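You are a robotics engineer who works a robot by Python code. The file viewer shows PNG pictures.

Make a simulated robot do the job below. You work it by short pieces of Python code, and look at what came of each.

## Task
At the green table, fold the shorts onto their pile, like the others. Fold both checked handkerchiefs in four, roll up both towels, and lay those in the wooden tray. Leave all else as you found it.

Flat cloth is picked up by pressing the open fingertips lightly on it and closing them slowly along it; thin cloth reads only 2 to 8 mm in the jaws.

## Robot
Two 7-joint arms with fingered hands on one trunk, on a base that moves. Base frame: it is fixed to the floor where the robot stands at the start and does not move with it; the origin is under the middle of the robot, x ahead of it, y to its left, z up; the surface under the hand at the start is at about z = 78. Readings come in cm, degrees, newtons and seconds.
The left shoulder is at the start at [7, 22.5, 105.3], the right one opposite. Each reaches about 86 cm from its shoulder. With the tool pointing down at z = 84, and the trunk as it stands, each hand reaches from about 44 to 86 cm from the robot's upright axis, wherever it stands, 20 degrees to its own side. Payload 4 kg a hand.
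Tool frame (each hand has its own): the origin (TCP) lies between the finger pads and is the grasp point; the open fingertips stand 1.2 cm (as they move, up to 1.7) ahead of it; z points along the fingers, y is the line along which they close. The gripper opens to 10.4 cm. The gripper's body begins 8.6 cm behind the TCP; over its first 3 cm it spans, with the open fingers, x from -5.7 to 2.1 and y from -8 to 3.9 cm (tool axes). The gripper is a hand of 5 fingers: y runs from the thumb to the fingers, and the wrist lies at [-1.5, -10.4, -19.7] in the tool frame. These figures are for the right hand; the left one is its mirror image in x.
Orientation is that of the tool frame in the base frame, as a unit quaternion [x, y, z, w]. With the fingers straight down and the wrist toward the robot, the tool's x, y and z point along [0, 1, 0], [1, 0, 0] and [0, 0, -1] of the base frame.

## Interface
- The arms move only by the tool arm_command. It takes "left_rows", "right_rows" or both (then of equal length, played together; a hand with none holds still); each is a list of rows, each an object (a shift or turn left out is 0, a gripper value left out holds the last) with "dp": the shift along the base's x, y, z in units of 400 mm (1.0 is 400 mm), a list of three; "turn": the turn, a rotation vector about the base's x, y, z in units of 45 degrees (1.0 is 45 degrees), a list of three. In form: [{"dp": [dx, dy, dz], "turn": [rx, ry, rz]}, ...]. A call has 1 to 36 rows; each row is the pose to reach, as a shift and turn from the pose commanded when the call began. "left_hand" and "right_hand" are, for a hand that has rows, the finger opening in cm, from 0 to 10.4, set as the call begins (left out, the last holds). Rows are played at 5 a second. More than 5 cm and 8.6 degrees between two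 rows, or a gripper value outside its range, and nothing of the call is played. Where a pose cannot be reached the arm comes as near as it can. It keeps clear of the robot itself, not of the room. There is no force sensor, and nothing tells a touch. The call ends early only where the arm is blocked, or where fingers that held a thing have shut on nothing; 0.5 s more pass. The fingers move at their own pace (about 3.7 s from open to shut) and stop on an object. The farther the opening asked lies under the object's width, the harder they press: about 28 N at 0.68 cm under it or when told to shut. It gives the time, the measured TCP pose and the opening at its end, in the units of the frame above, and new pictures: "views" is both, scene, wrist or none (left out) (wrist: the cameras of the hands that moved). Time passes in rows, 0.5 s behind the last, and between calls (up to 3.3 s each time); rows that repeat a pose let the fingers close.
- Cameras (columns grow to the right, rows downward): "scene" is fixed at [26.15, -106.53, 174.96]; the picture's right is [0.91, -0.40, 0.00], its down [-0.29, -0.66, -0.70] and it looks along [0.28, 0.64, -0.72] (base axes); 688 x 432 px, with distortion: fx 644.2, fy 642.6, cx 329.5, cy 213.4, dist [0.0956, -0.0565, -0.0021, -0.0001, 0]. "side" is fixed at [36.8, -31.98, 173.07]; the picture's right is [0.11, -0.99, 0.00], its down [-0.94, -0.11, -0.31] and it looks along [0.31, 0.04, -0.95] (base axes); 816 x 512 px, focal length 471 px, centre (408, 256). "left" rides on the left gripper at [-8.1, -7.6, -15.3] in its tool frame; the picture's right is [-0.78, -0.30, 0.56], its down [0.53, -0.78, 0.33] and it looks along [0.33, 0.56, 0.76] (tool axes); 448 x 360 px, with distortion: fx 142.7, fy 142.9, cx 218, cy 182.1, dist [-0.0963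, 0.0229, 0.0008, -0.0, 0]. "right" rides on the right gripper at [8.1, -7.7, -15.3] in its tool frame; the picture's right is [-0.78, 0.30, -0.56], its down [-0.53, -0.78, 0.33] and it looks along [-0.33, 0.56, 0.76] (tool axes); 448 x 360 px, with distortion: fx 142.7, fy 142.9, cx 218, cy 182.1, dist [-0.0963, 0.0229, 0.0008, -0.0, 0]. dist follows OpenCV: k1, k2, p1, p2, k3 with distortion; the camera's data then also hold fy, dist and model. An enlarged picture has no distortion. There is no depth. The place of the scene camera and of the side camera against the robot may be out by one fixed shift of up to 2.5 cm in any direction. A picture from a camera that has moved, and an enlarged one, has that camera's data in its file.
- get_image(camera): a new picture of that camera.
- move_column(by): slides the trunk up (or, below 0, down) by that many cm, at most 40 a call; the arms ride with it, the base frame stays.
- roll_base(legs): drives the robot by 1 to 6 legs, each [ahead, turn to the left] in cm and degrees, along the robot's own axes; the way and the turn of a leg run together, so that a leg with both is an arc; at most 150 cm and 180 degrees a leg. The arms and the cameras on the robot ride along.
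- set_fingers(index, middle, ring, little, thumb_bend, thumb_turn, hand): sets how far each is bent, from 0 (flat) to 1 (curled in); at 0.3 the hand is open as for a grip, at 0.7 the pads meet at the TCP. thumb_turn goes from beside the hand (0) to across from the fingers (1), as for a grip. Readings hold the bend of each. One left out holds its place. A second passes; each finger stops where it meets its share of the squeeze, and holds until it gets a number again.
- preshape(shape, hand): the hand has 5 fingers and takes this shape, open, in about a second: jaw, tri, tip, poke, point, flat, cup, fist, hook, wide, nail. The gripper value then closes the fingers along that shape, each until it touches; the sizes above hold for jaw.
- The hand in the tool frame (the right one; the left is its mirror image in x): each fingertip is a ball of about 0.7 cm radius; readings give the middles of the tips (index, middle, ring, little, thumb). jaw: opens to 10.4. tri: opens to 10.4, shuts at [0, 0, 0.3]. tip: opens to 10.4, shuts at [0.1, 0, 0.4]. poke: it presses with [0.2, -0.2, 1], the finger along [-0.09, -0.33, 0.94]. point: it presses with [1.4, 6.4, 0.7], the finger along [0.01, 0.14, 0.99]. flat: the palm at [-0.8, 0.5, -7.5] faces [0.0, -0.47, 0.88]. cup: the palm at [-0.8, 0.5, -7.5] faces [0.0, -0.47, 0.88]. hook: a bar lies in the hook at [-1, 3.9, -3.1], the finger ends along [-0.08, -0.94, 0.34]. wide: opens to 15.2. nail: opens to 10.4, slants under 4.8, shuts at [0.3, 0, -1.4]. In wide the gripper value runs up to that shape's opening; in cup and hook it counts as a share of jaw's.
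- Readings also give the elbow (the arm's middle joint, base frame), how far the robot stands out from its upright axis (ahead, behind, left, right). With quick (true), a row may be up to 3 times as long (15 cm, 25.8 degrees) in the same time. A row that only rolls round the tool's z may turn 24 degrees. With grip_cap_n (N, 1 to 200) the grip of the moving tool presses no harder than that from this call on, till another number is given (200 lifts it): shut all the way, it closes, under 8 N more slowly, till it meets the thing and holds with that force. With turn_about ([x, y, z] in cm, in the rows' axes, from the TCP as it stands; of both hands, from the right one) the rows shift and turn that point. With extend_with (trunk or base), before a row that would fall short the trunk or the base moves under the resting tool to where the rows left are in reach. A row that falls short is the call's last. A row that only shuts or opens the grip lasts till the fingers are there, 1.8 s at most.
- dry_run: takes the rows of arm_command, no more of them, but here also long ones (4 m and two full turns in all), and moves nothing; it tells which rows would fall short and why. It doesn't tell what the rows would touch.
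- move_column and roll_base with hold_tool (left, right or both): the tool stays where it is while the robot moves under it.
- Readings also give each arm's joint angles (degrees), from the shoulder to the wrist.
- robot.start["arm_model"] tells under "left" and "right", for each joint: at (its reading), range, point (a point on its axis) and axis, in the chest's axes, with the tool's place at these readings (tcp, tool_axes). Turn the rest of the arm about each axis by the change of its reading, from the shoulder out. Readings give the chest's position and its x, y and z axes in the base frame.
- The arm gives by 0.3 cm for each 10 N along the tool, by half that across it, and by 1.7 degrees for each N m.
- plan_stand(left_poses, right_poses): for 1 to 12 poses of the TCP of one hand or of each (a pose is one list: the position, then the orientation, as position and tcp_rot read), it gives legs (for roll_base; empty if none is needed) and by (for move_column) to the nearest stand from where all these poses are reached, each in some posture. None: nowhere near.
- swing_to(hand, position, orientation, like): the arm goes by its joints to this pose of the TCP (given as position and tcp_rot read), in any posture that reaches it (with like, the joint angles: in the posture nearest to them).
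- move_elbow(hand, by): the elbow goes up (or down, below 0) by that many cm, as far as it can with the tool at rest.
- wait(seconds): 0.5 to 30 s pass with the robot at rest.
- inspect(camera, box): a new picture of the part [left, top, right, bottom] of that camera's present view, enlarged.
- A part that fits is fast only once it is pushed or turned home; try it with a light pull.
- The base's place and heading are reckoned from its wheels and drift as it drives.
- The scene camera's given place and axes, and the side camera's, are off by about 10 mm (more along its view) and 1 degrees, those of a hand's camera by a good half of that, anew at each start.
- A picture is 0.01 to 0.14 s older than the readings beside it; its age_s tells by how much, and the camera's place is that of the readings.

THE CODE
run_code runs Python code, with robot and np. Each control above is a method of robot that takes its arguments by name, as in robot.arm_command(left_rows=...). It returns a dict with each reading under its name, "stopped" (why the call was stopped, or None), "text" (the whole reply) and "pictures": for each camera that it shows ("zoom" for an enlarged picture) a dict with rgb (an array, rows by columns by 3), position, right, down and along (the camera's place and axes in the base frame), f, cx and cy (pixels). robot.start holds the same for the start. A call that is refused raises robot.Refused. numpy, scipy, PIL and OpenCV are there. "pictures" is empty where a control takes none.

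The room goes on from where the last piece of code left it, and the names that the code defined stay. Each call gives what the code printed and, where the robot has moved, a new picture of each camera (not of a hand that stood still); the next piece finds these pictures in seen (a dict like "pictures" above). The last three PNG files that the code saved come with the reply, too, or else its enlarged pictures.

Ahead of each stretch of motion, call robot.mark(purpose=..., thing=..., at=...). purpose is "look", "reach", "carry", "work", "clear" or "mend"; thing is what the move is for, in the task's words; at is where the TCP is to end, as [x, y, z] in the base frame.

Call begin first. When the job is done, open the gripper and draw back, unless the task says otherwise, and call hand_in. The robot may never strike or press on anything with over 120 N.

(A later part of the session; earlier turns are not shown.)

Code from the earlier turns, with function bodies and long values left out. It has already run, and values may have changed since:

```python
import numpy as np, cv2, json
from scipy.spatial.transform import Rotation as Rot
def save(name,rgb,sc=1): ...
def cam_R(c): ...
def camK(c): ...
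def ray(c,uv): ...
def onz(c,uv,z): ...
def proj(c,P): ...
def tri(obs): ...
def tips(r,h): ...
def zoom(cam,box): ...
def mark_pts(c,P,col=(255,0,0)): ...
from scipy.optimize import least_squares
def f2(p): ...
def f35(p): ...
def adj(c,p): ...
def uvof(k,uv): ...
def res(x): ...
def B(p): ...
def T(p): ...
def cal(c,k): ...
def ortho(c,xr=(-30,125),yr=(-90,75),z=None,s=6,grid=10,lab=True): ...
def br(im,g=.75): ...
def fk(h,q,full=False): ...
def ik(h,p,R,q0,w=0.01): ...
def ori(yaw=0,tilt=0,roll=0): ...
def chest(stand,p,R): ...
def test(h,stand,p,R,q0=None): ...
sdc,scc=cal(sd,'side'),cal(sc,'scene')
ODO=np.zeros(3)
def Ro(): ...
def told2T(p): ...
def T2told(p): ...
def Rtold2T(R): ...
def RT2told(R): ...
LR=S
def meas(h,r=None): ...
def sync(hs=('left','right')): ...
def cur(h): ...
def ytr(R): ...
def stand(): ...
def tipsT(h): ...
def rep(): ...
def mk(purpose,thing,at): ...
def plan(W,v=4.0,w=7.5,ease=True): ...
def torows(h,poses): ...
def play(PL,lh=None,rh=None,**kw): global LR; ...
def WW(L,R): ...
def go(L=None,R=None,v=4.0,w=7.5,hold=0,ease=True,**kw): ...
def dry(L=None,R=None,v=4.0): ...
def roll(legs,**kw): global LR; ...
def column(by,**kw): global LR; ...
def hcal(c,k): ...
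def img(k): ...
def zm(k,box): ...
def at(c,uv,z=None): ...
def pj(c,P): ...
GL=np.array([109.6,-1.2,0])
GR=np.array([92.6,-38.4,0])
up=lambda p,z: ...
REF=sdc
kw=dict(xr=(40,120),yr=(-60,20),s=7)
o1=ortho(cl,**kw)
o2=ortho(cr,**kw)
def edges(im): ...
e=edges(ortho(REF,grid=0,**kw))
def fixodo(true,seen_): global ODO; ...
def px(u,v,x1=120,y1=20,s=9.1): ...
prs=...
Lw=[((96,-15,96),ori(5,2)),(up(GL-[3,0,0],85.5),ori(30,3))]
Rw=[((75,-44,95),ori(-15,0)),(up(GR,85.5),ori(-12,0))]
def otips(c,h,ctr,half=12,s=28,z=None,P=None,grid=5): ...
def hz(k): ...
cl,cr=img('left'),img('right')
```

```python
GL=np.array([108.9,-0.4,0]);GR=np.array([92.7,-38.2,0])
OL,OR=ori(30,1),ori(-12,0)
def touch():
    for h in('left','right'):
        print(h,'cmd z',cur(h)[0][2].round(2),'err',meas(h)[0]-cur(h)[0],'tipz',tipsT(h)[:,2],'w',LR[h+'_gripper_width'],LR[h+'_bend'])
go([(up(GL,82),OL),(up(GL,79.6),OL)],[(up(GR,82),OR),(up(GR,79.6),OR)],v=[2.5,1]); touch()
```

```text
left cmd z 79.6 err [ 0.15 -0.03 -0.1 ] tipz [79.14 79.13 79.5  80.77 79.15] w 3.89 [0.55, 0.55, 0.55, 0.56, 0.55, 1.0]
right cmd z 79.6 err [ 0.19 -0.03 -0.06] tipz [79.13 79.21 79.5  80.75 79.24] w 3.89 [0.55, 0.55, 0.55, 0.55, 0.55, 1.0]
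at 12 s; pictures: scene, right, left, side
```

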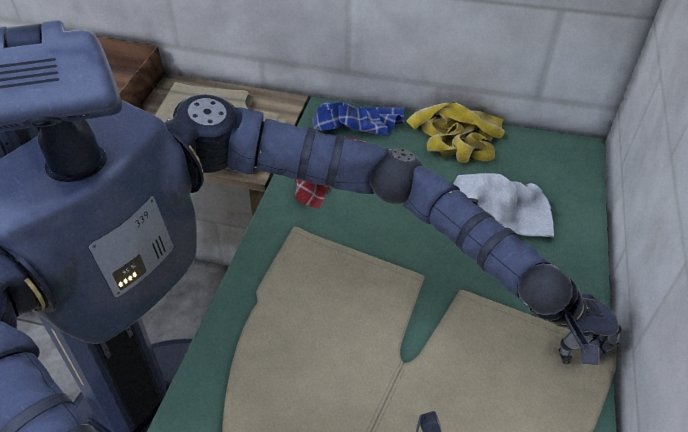

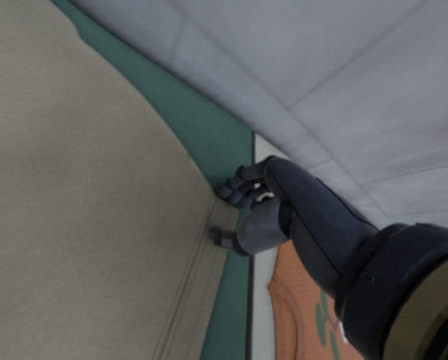

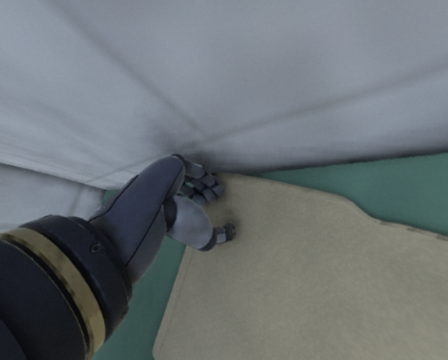

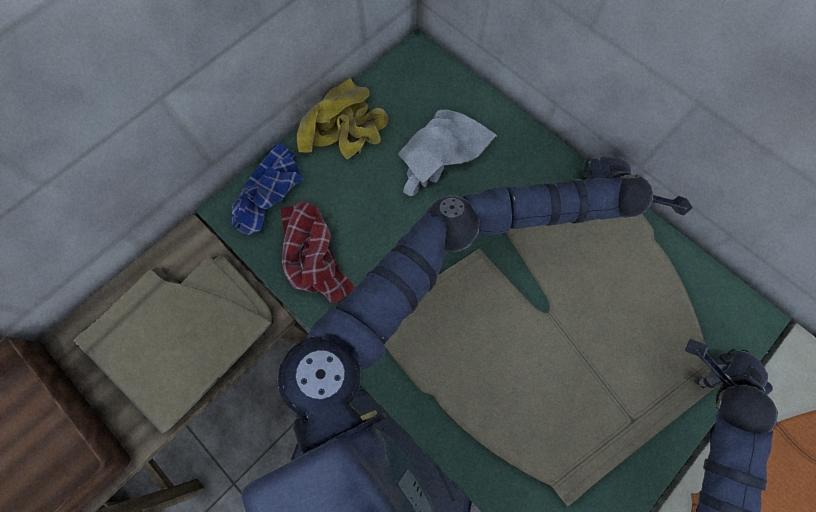

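```python
go([(up(GL,79.1),OL)],[(up(GR,79.1),OR)],v=.5); touch()
save('a.png',np.hstack([br(hz('left')['rgb']),br(hz('right')['rgb'])]),1.5)
```

```text
left cmd z 79.1 err [ 0.14 -0.07  0.26] tipz [79.   78.99 79.34 80.61 79.01] w 3.89 [0.55, 0.55, 0.55, 0.56, 0.54, 1.0]
right cmd z 79.1 err [ 0.09 -0.04  0.2 ] tipz [78.89 78.97 79.25 80.51 79.  ] w 3.89 [0.55, 0.55, 0.55, 0.55, 0.54, 1.0]
at 12 s; pictures: scene, side, a.png
```

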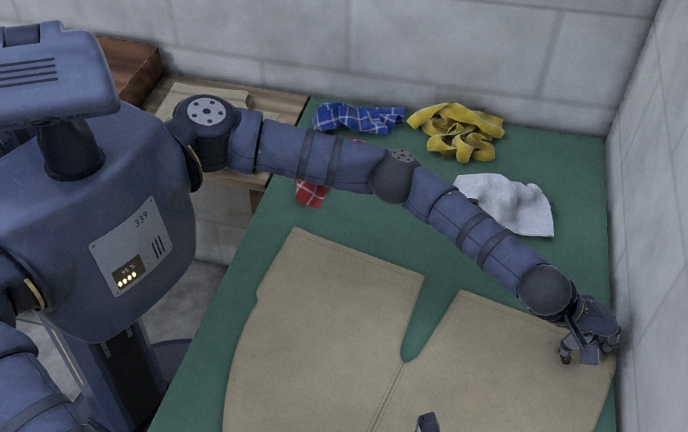

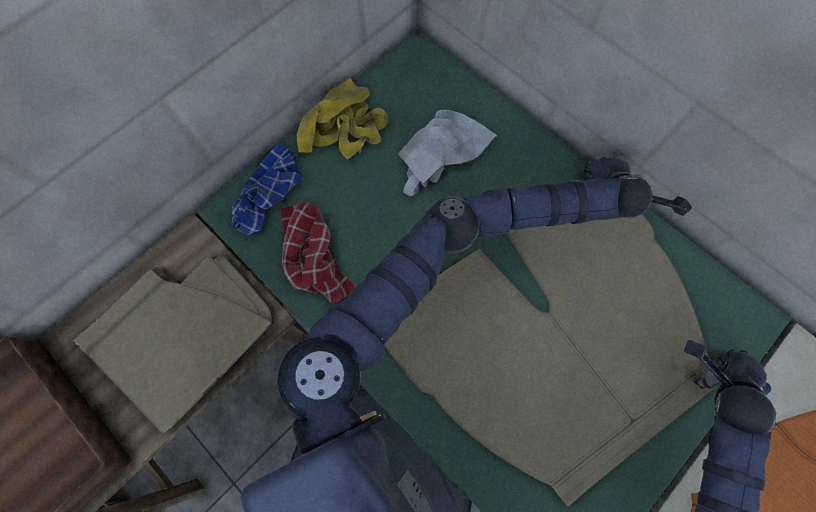

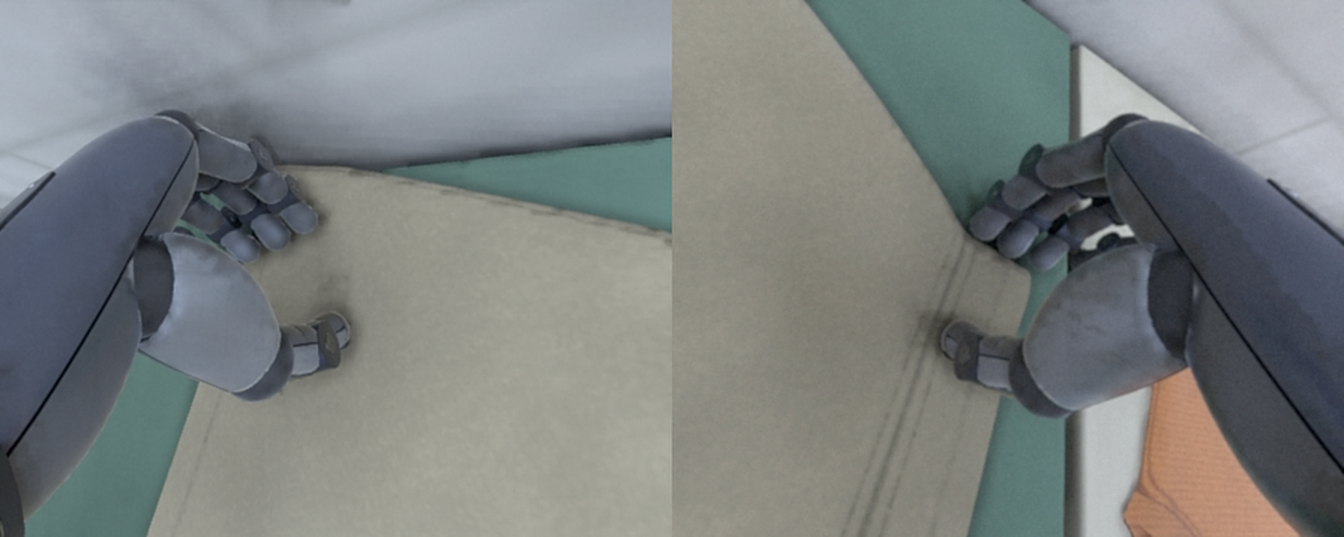

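```python
ZT=78.2
def hold(n,hs=('left','right'),**kw): return play({h:[cur(h)]*n for h in hs},**kw)
hold(8,lh=0,rh=0); touch()
save('a.png',np.hstack([br(hz('left')['rgb']),br(hz('right')['rgb'])]),1.5)
save('b.png',br(zm('scene',[520,280,660,390])['rgb']),1.4)
```

```text
left cmd z 79.1 err [ 0.03 -0.17  0.21] tipz [79.08 79.04 79.22 80.57 78.97] w 0.0 [0.71, 0.72, 0.71, 0.72, 0.65, 1.0]
right cmd z 79.1 err [0.11 0.09 0.31] tipz [78.9  79.05 79.3  80.52 79.13] w 0.0 [0.68, 0.71, 0.72, 0.72, 0.68, 1.0]
at 16 s; pictures: scene, right, left, side, a.png, b.png
```

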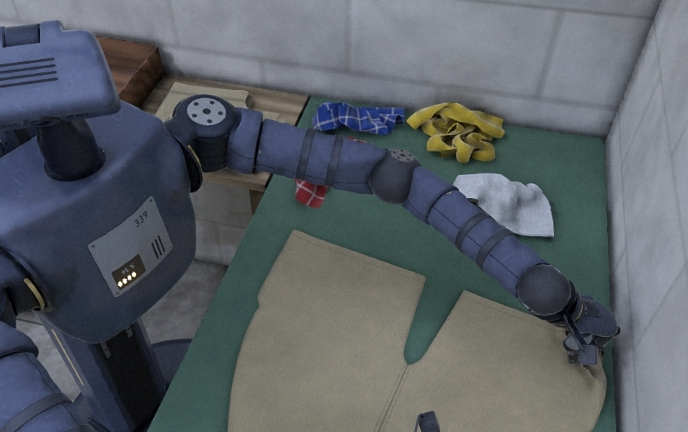

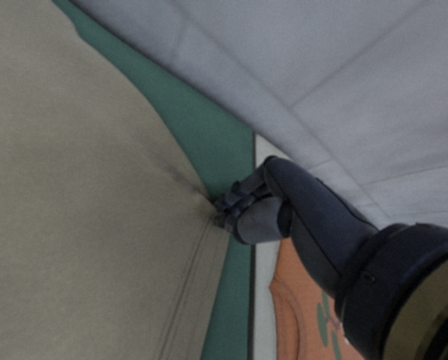

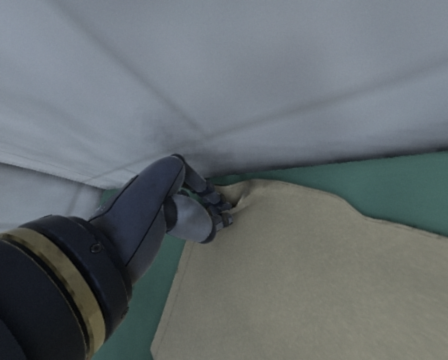

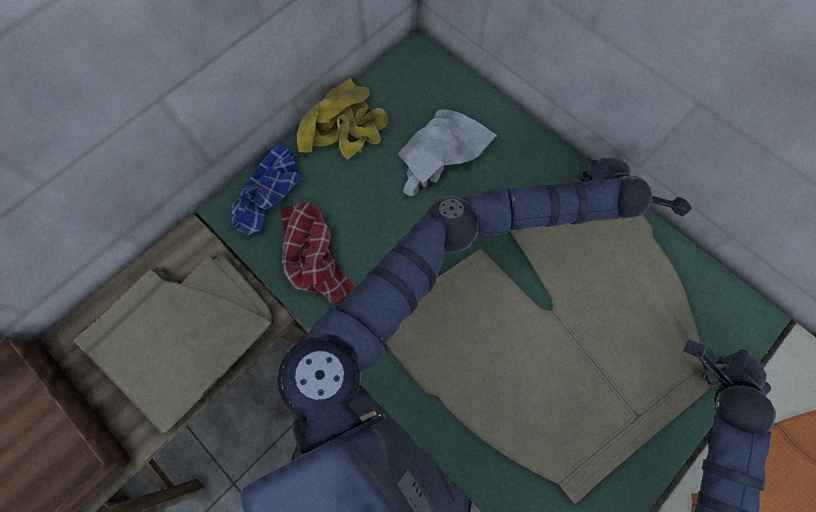

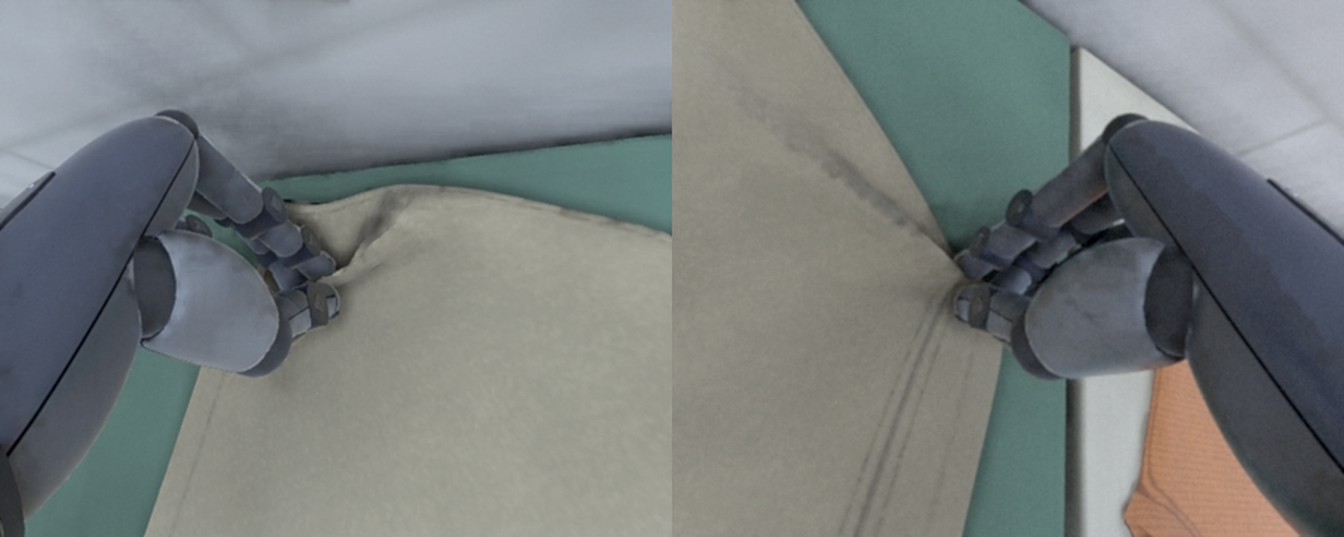

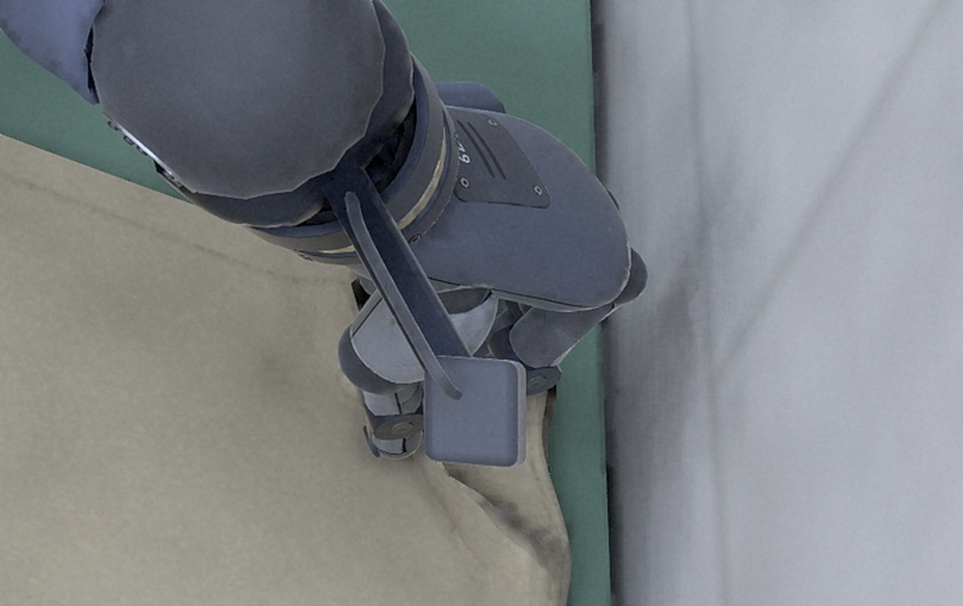

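```python
c=img('side'); save('c.png',ortho(c,(40,120),(-50,30),s=11))
n=np.array([.98,-.2,0])
mk('work','shorts',(59,8,81))
go([(up(GL-1*n,83),ori(28,3)),(up(GL-7*n,91),ori(20,8))],[(up(GR-.7*n,82),ori(-12,3)),(up(GR-4.5*n,87),ori(-12,8))],v=2.0); rep()
save('a.png',np.hstack([br(hz('left')['rgb']),br(hz('right')['rgb'])]),1.5)
```

```text
left [102.18   0.98  90.9 ] ytr [20.2  8.   0. ] err [ 0.14 -0.02 -0.1 ] w 0.0 q [ 83.  46. -73.  87.  40. -91.  74.] elb [ 72.  23. 103.]
right [ 88.43 -37.35  86.94] ytr [-12.1   8.1  -0.1] err [ 0.14 -0.05 -0.06] w 0.0 q [ 74.  24. -68.  88.  40. -76.  52.] elb [ 51. -54.  98.]
stand [ 27.58  -9.24 -19.47 105.26] t 18.3 stopped: None
at 18 s; pictures: scene, right, left, side, c.png, a.png
```

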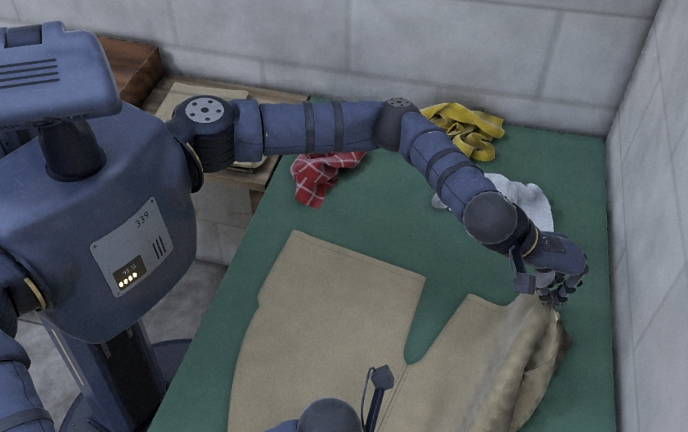

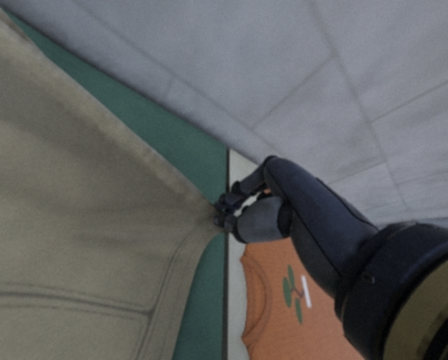

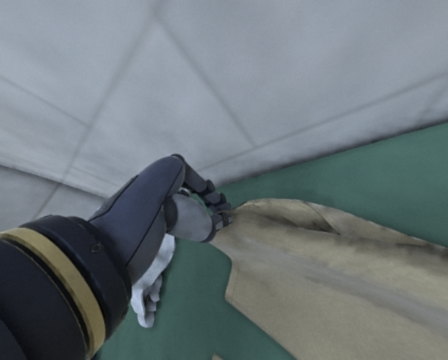

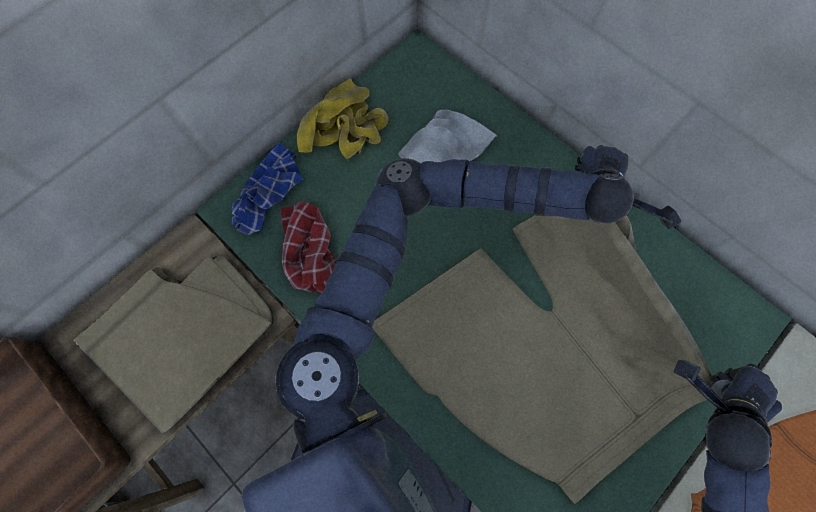

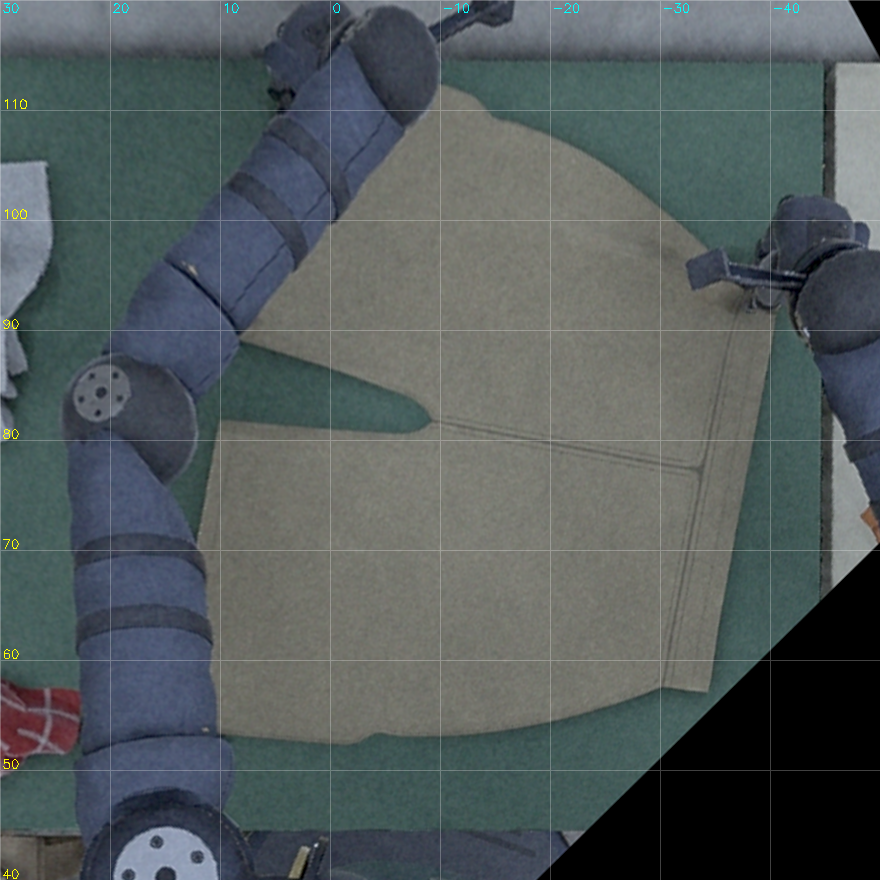

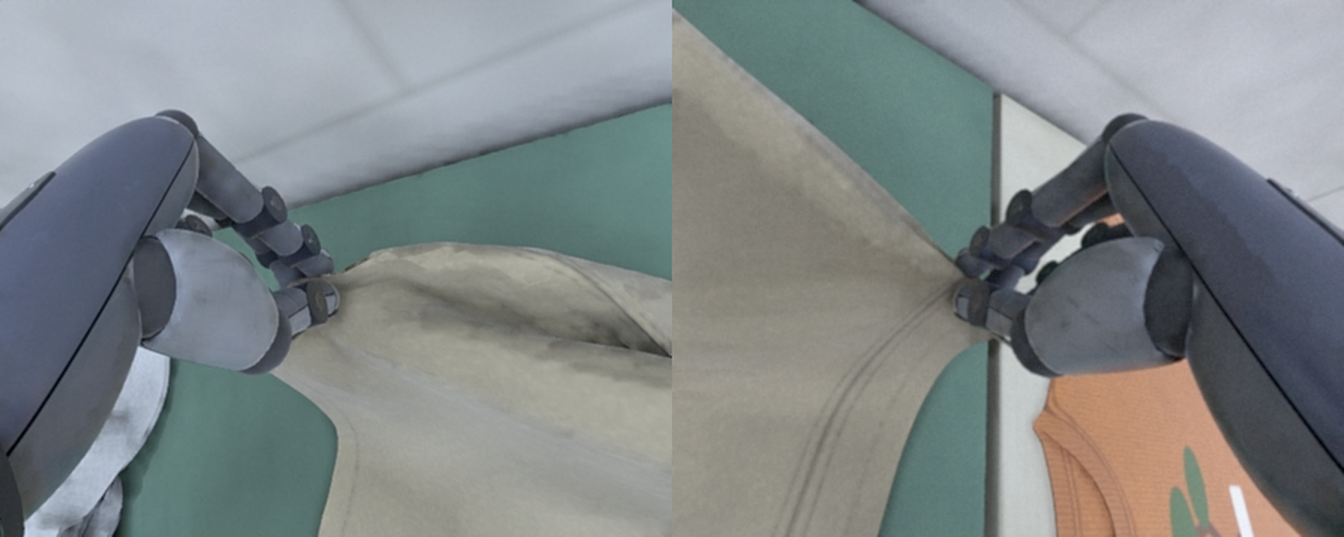

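```python
C0=np.array([81.8,-9.2,0]); tt=np.array([.174,.985,0]); nn=np.array([.985,-.174,0])
def sp(s,d,z): return up(C0+s*tt+d*nn,z)
go([(sp(13,11,99),ori(0,14))],[(sp(-26,11.3,88.5),ori(-10,14))],v=3)
roll([[-22,-3.5]]); rep()
save('a.png',br(zm('scene',[200,180,520,432])['rgb']),1.5)
```

```text
left [75.49  5.12 98.71] ytr [-3.5 13.8  0.1] err [0. 0. 0.] w 0.0 q [ 86.  60. -66. 109.  48. -88.  62.] elb [ 50.  35. 105.]
right [ 66.51 -32.79  88.24] ytr [-13.6  13.7  -0. ] err [0. 0. 0.] w 0.0 q [ 74.  26. -68.  93.  36. -73.  53.] elb [ 27. -48.  97.]
stand [  7.46  -1.4  -23.37 105.26] t 22.1 stopped: None
at 22 s; pictures: scene, right, left, side, a.png
```

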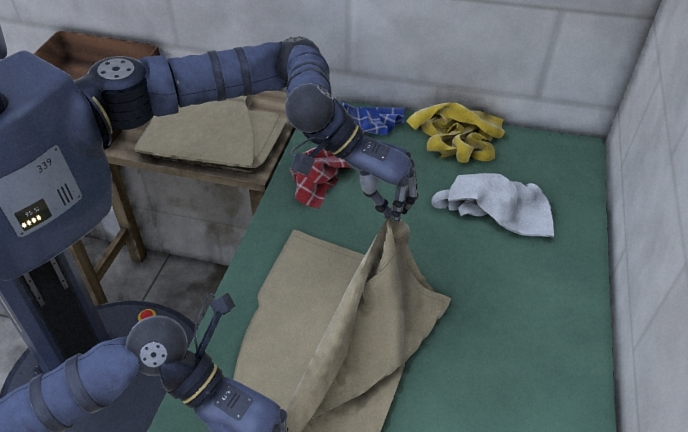

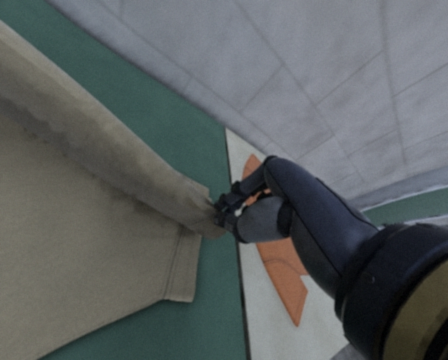

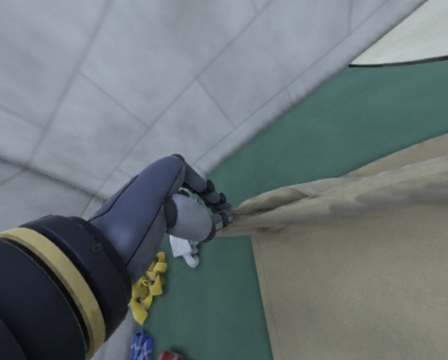

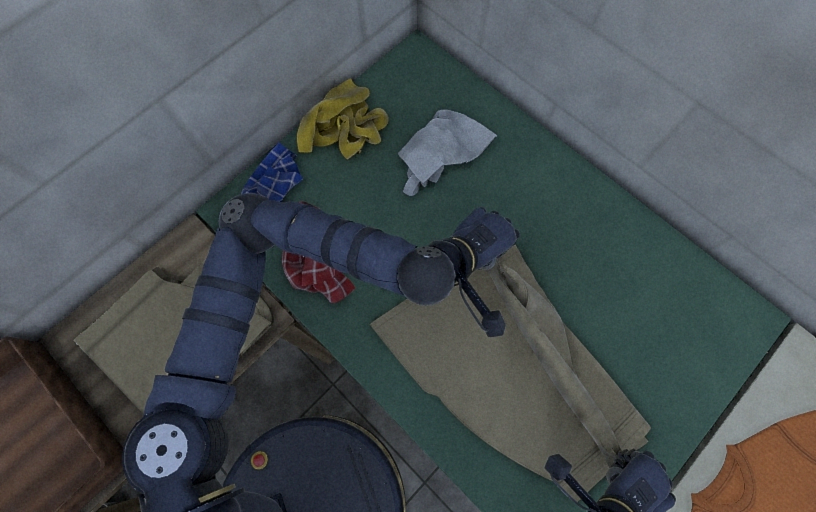

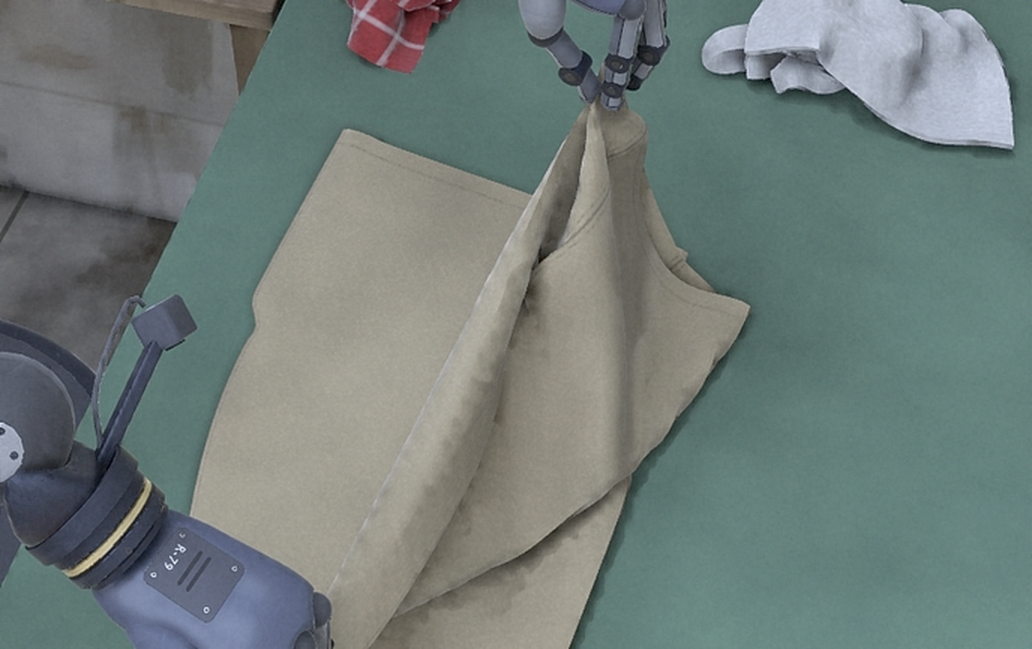

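```python
go([(sp(12.6,-17,90),ori(-25,22)),(sp(12.6,-24.2,81.2),ori(-42,28))],[(sp(-26,-13.3,85),ori(-10,22)),(sp(-26,-15.2,81.2),ori(-10,28))],v=2.2); rep()
c=img('side'); save('a.png',ortho(c,(40,100),(-50,30),s=11))
save('b.png',br(zm('scene',[170,180,490,432])['rgb']),1.5)
```

```text
left [59.94  7.52 81.38] ytr [-41.9  28.   -0.2] err [-0.22  0.1   0.18] w 0.0 q [ 54.  94. -83. 136.  -6. -25.  87.] elb [ 35.  47. 106.]
right [ 62.15 -32.05  81.4 ] ytr [-9.7 28.   0.1] err [-0.16  0.11  0.2 ] w 0.0 q [ 58.  35. -71. 108.   9. -61.  66.] elb [ 20. -50.  91.]
stand [  7.22  -1.33 -23.27 105.29] t 26.4 stopped: None
at 26 s; pictures: scene, right, left, side, a.png, b.png
```

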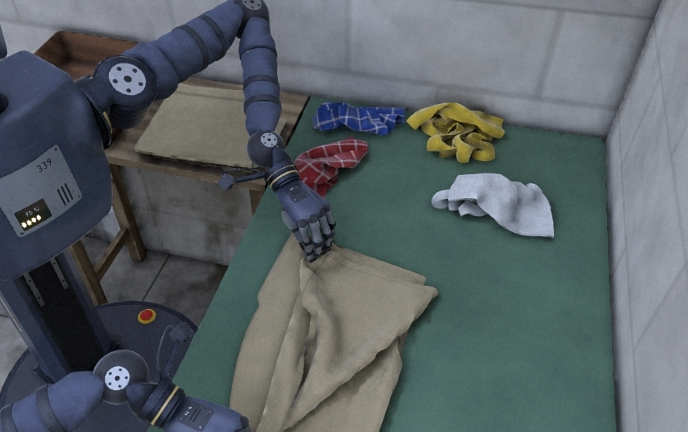

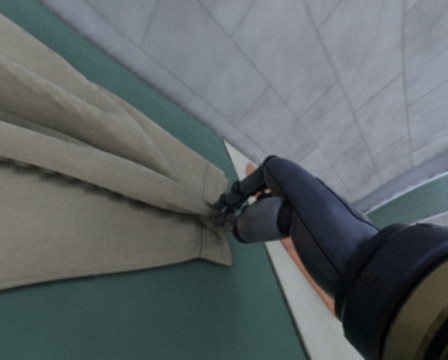

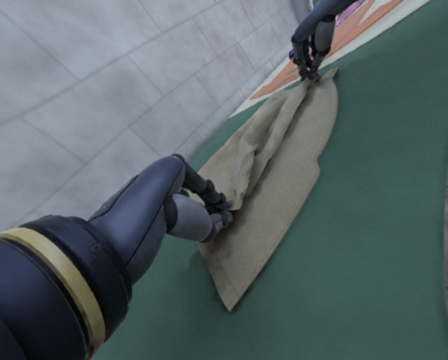

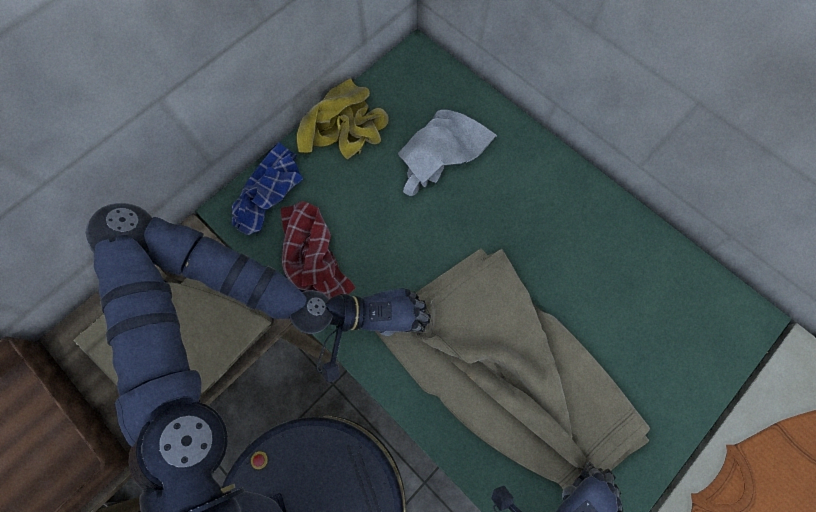

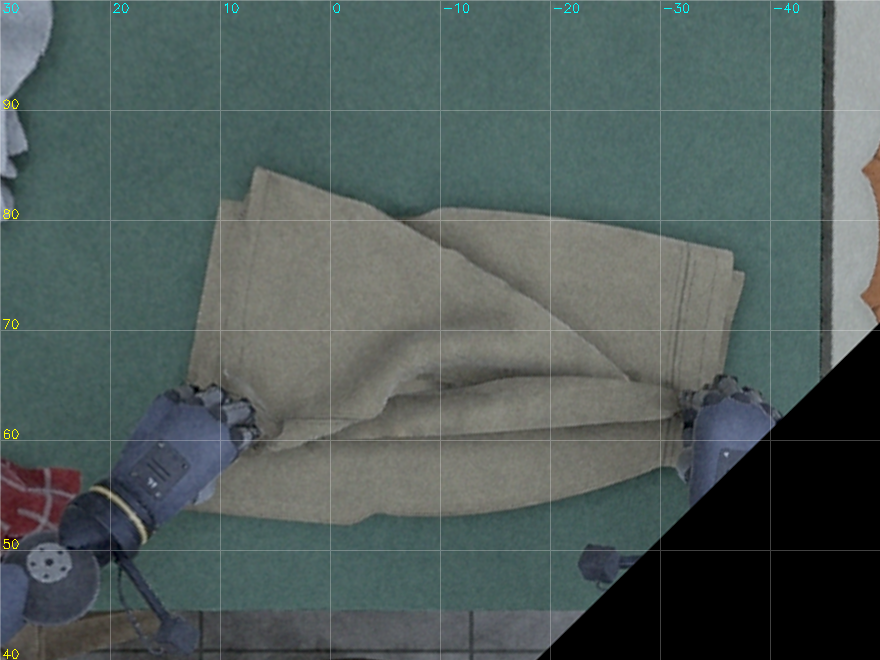

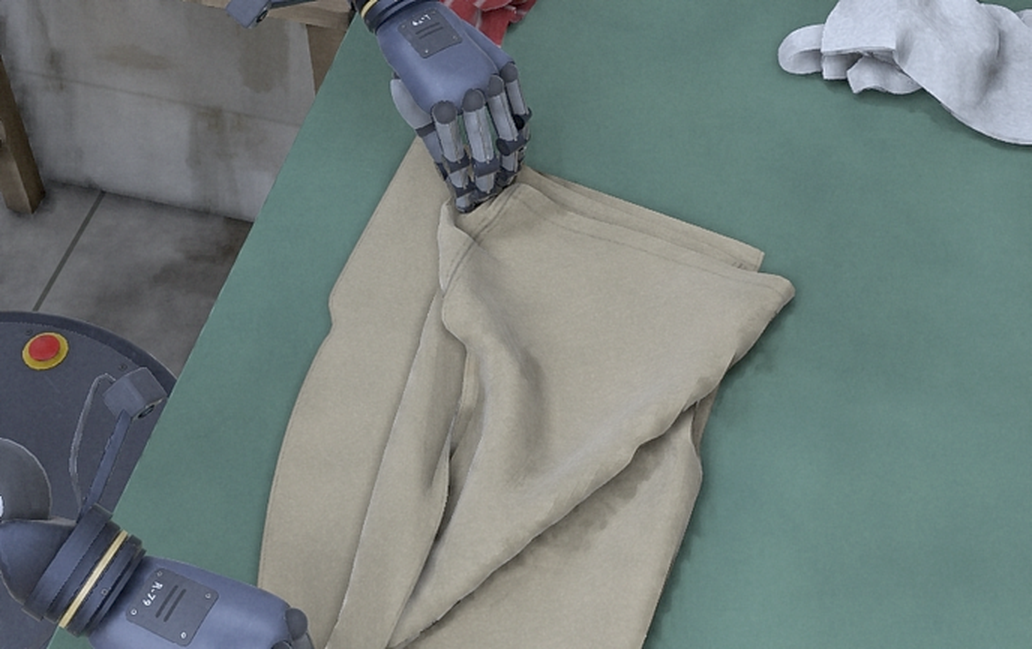

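```python
mk('clear','shorts',sp(14,-27,90))
pl,pr=cur('left')[0],cur('right')[0]
go([(pl+[-1.5,1.2,.8],ori(-42,28))],[(pr+[-.5,-.3,.8],ori(-10,28))],v=.45,lh=4,rh=4,hold=2)
go([(pl+[-4,5,9],ori(-40,8))],[(pr+[-2,0,9],ori(-10,8))],v=3); rep()
c=img('side'); save('a.png',ortho(c,(40,100),(-50,30),s=11))
save('b.png',br(zm('scene',[170,180,490,432])['rgb']),1.5)
save('c.png',np.hstack([otips(img('left'),'left',(63,5),half=16,s=21,z=79),otips(img('right'),'right',(63,-25),half=16,s=21,z=79)]))
```

```text
left [55.96 12.57 90.34] ytr [-40.    8.1   0.2] err [-0.2   0.15  0.14] w 4.03 q [ 36. 112. -38. 141.  77. -36.  34.] elb [ 30.  47. 115.]
right [ 60.1  -32.13  90.37] ytr [-9.9  8.1 -0.1] err [-0.2   0.04  0.17] w 4.07 q [ 75.  32. -66. 104.  46. -80.  51.] elb [ 24. -51.  99.]
stand [  7.23  -1.34 -23.27 105.35] t 29.7 stopped: None
at 30 s; pictures: scene, right, left, side, a.png, b.png, c.png
```

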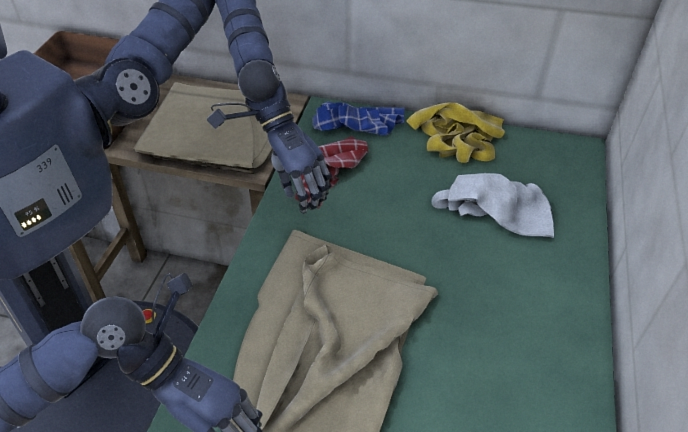

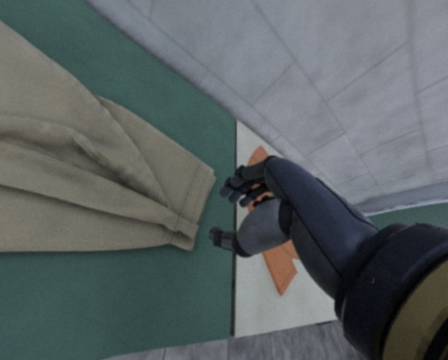

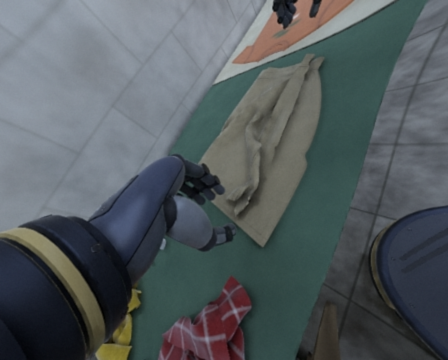

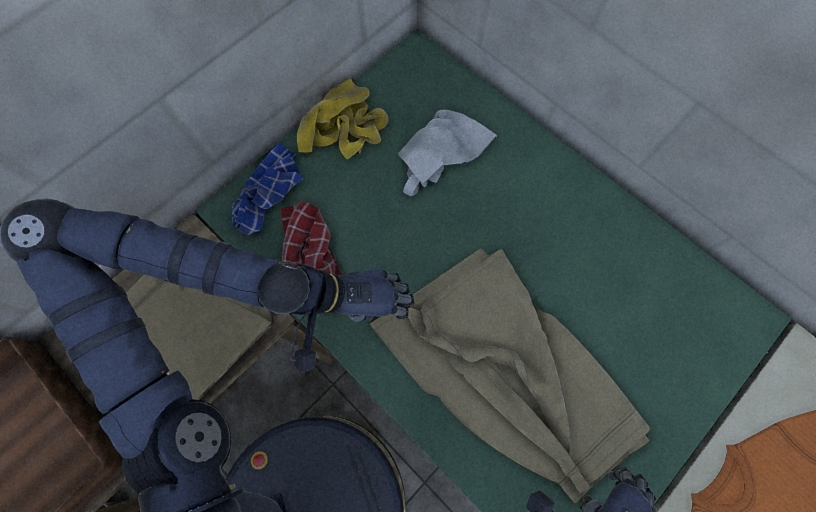

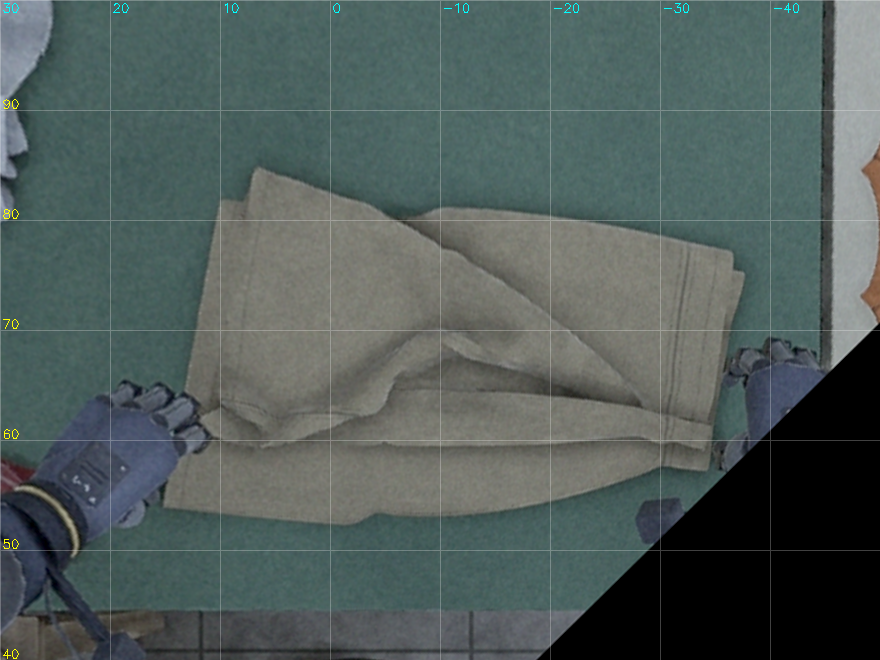

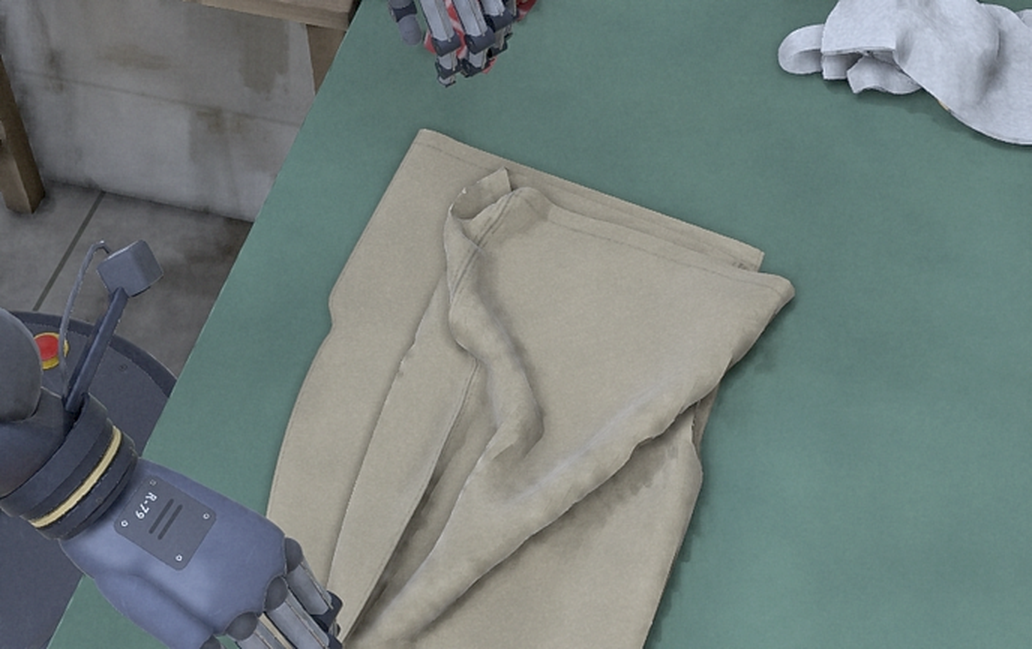

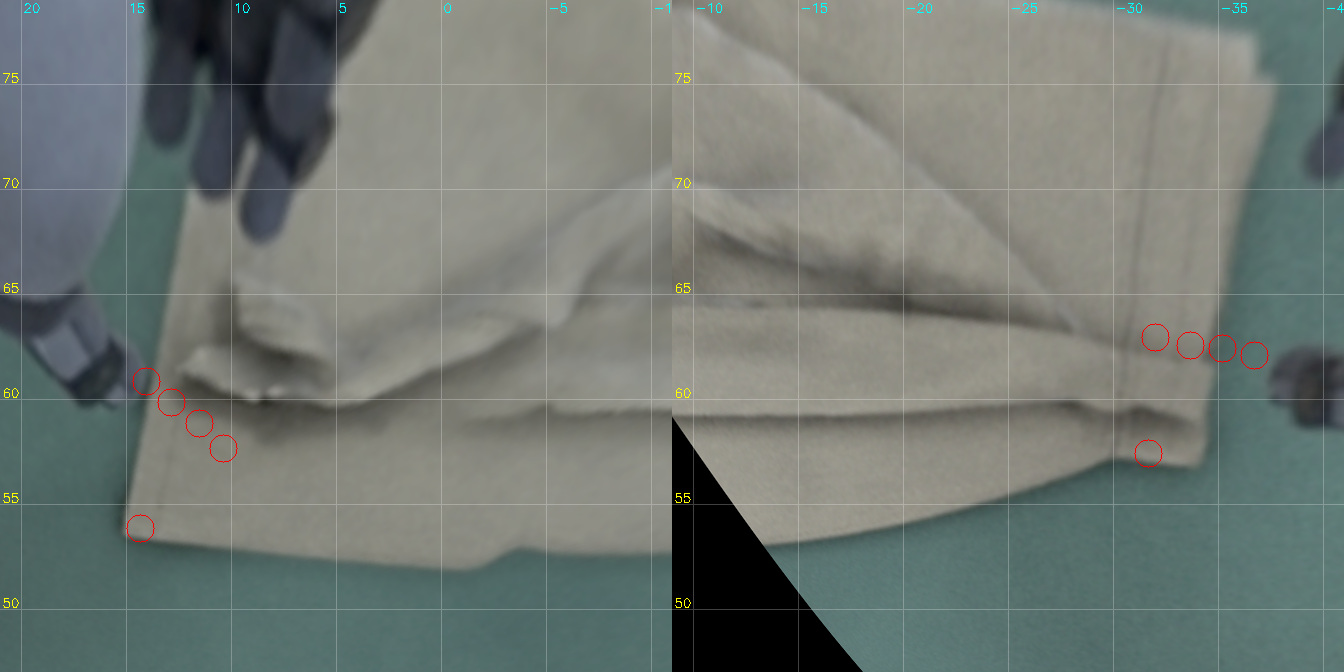

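```python
save('a.png',br(zm('scene',[270,230,380,340])['rgb']),2)
save('b.png',br(zm('scene',[250,320,370,432])['rgb']),2)
z=zm('side',[390,290,610,510]); save('c.png',ortho(z,(50,78),(-38,18),s=26,z=79.2,grid=5))
```

```text
at 30 s; pictures: a.png, b.png, c.png
```

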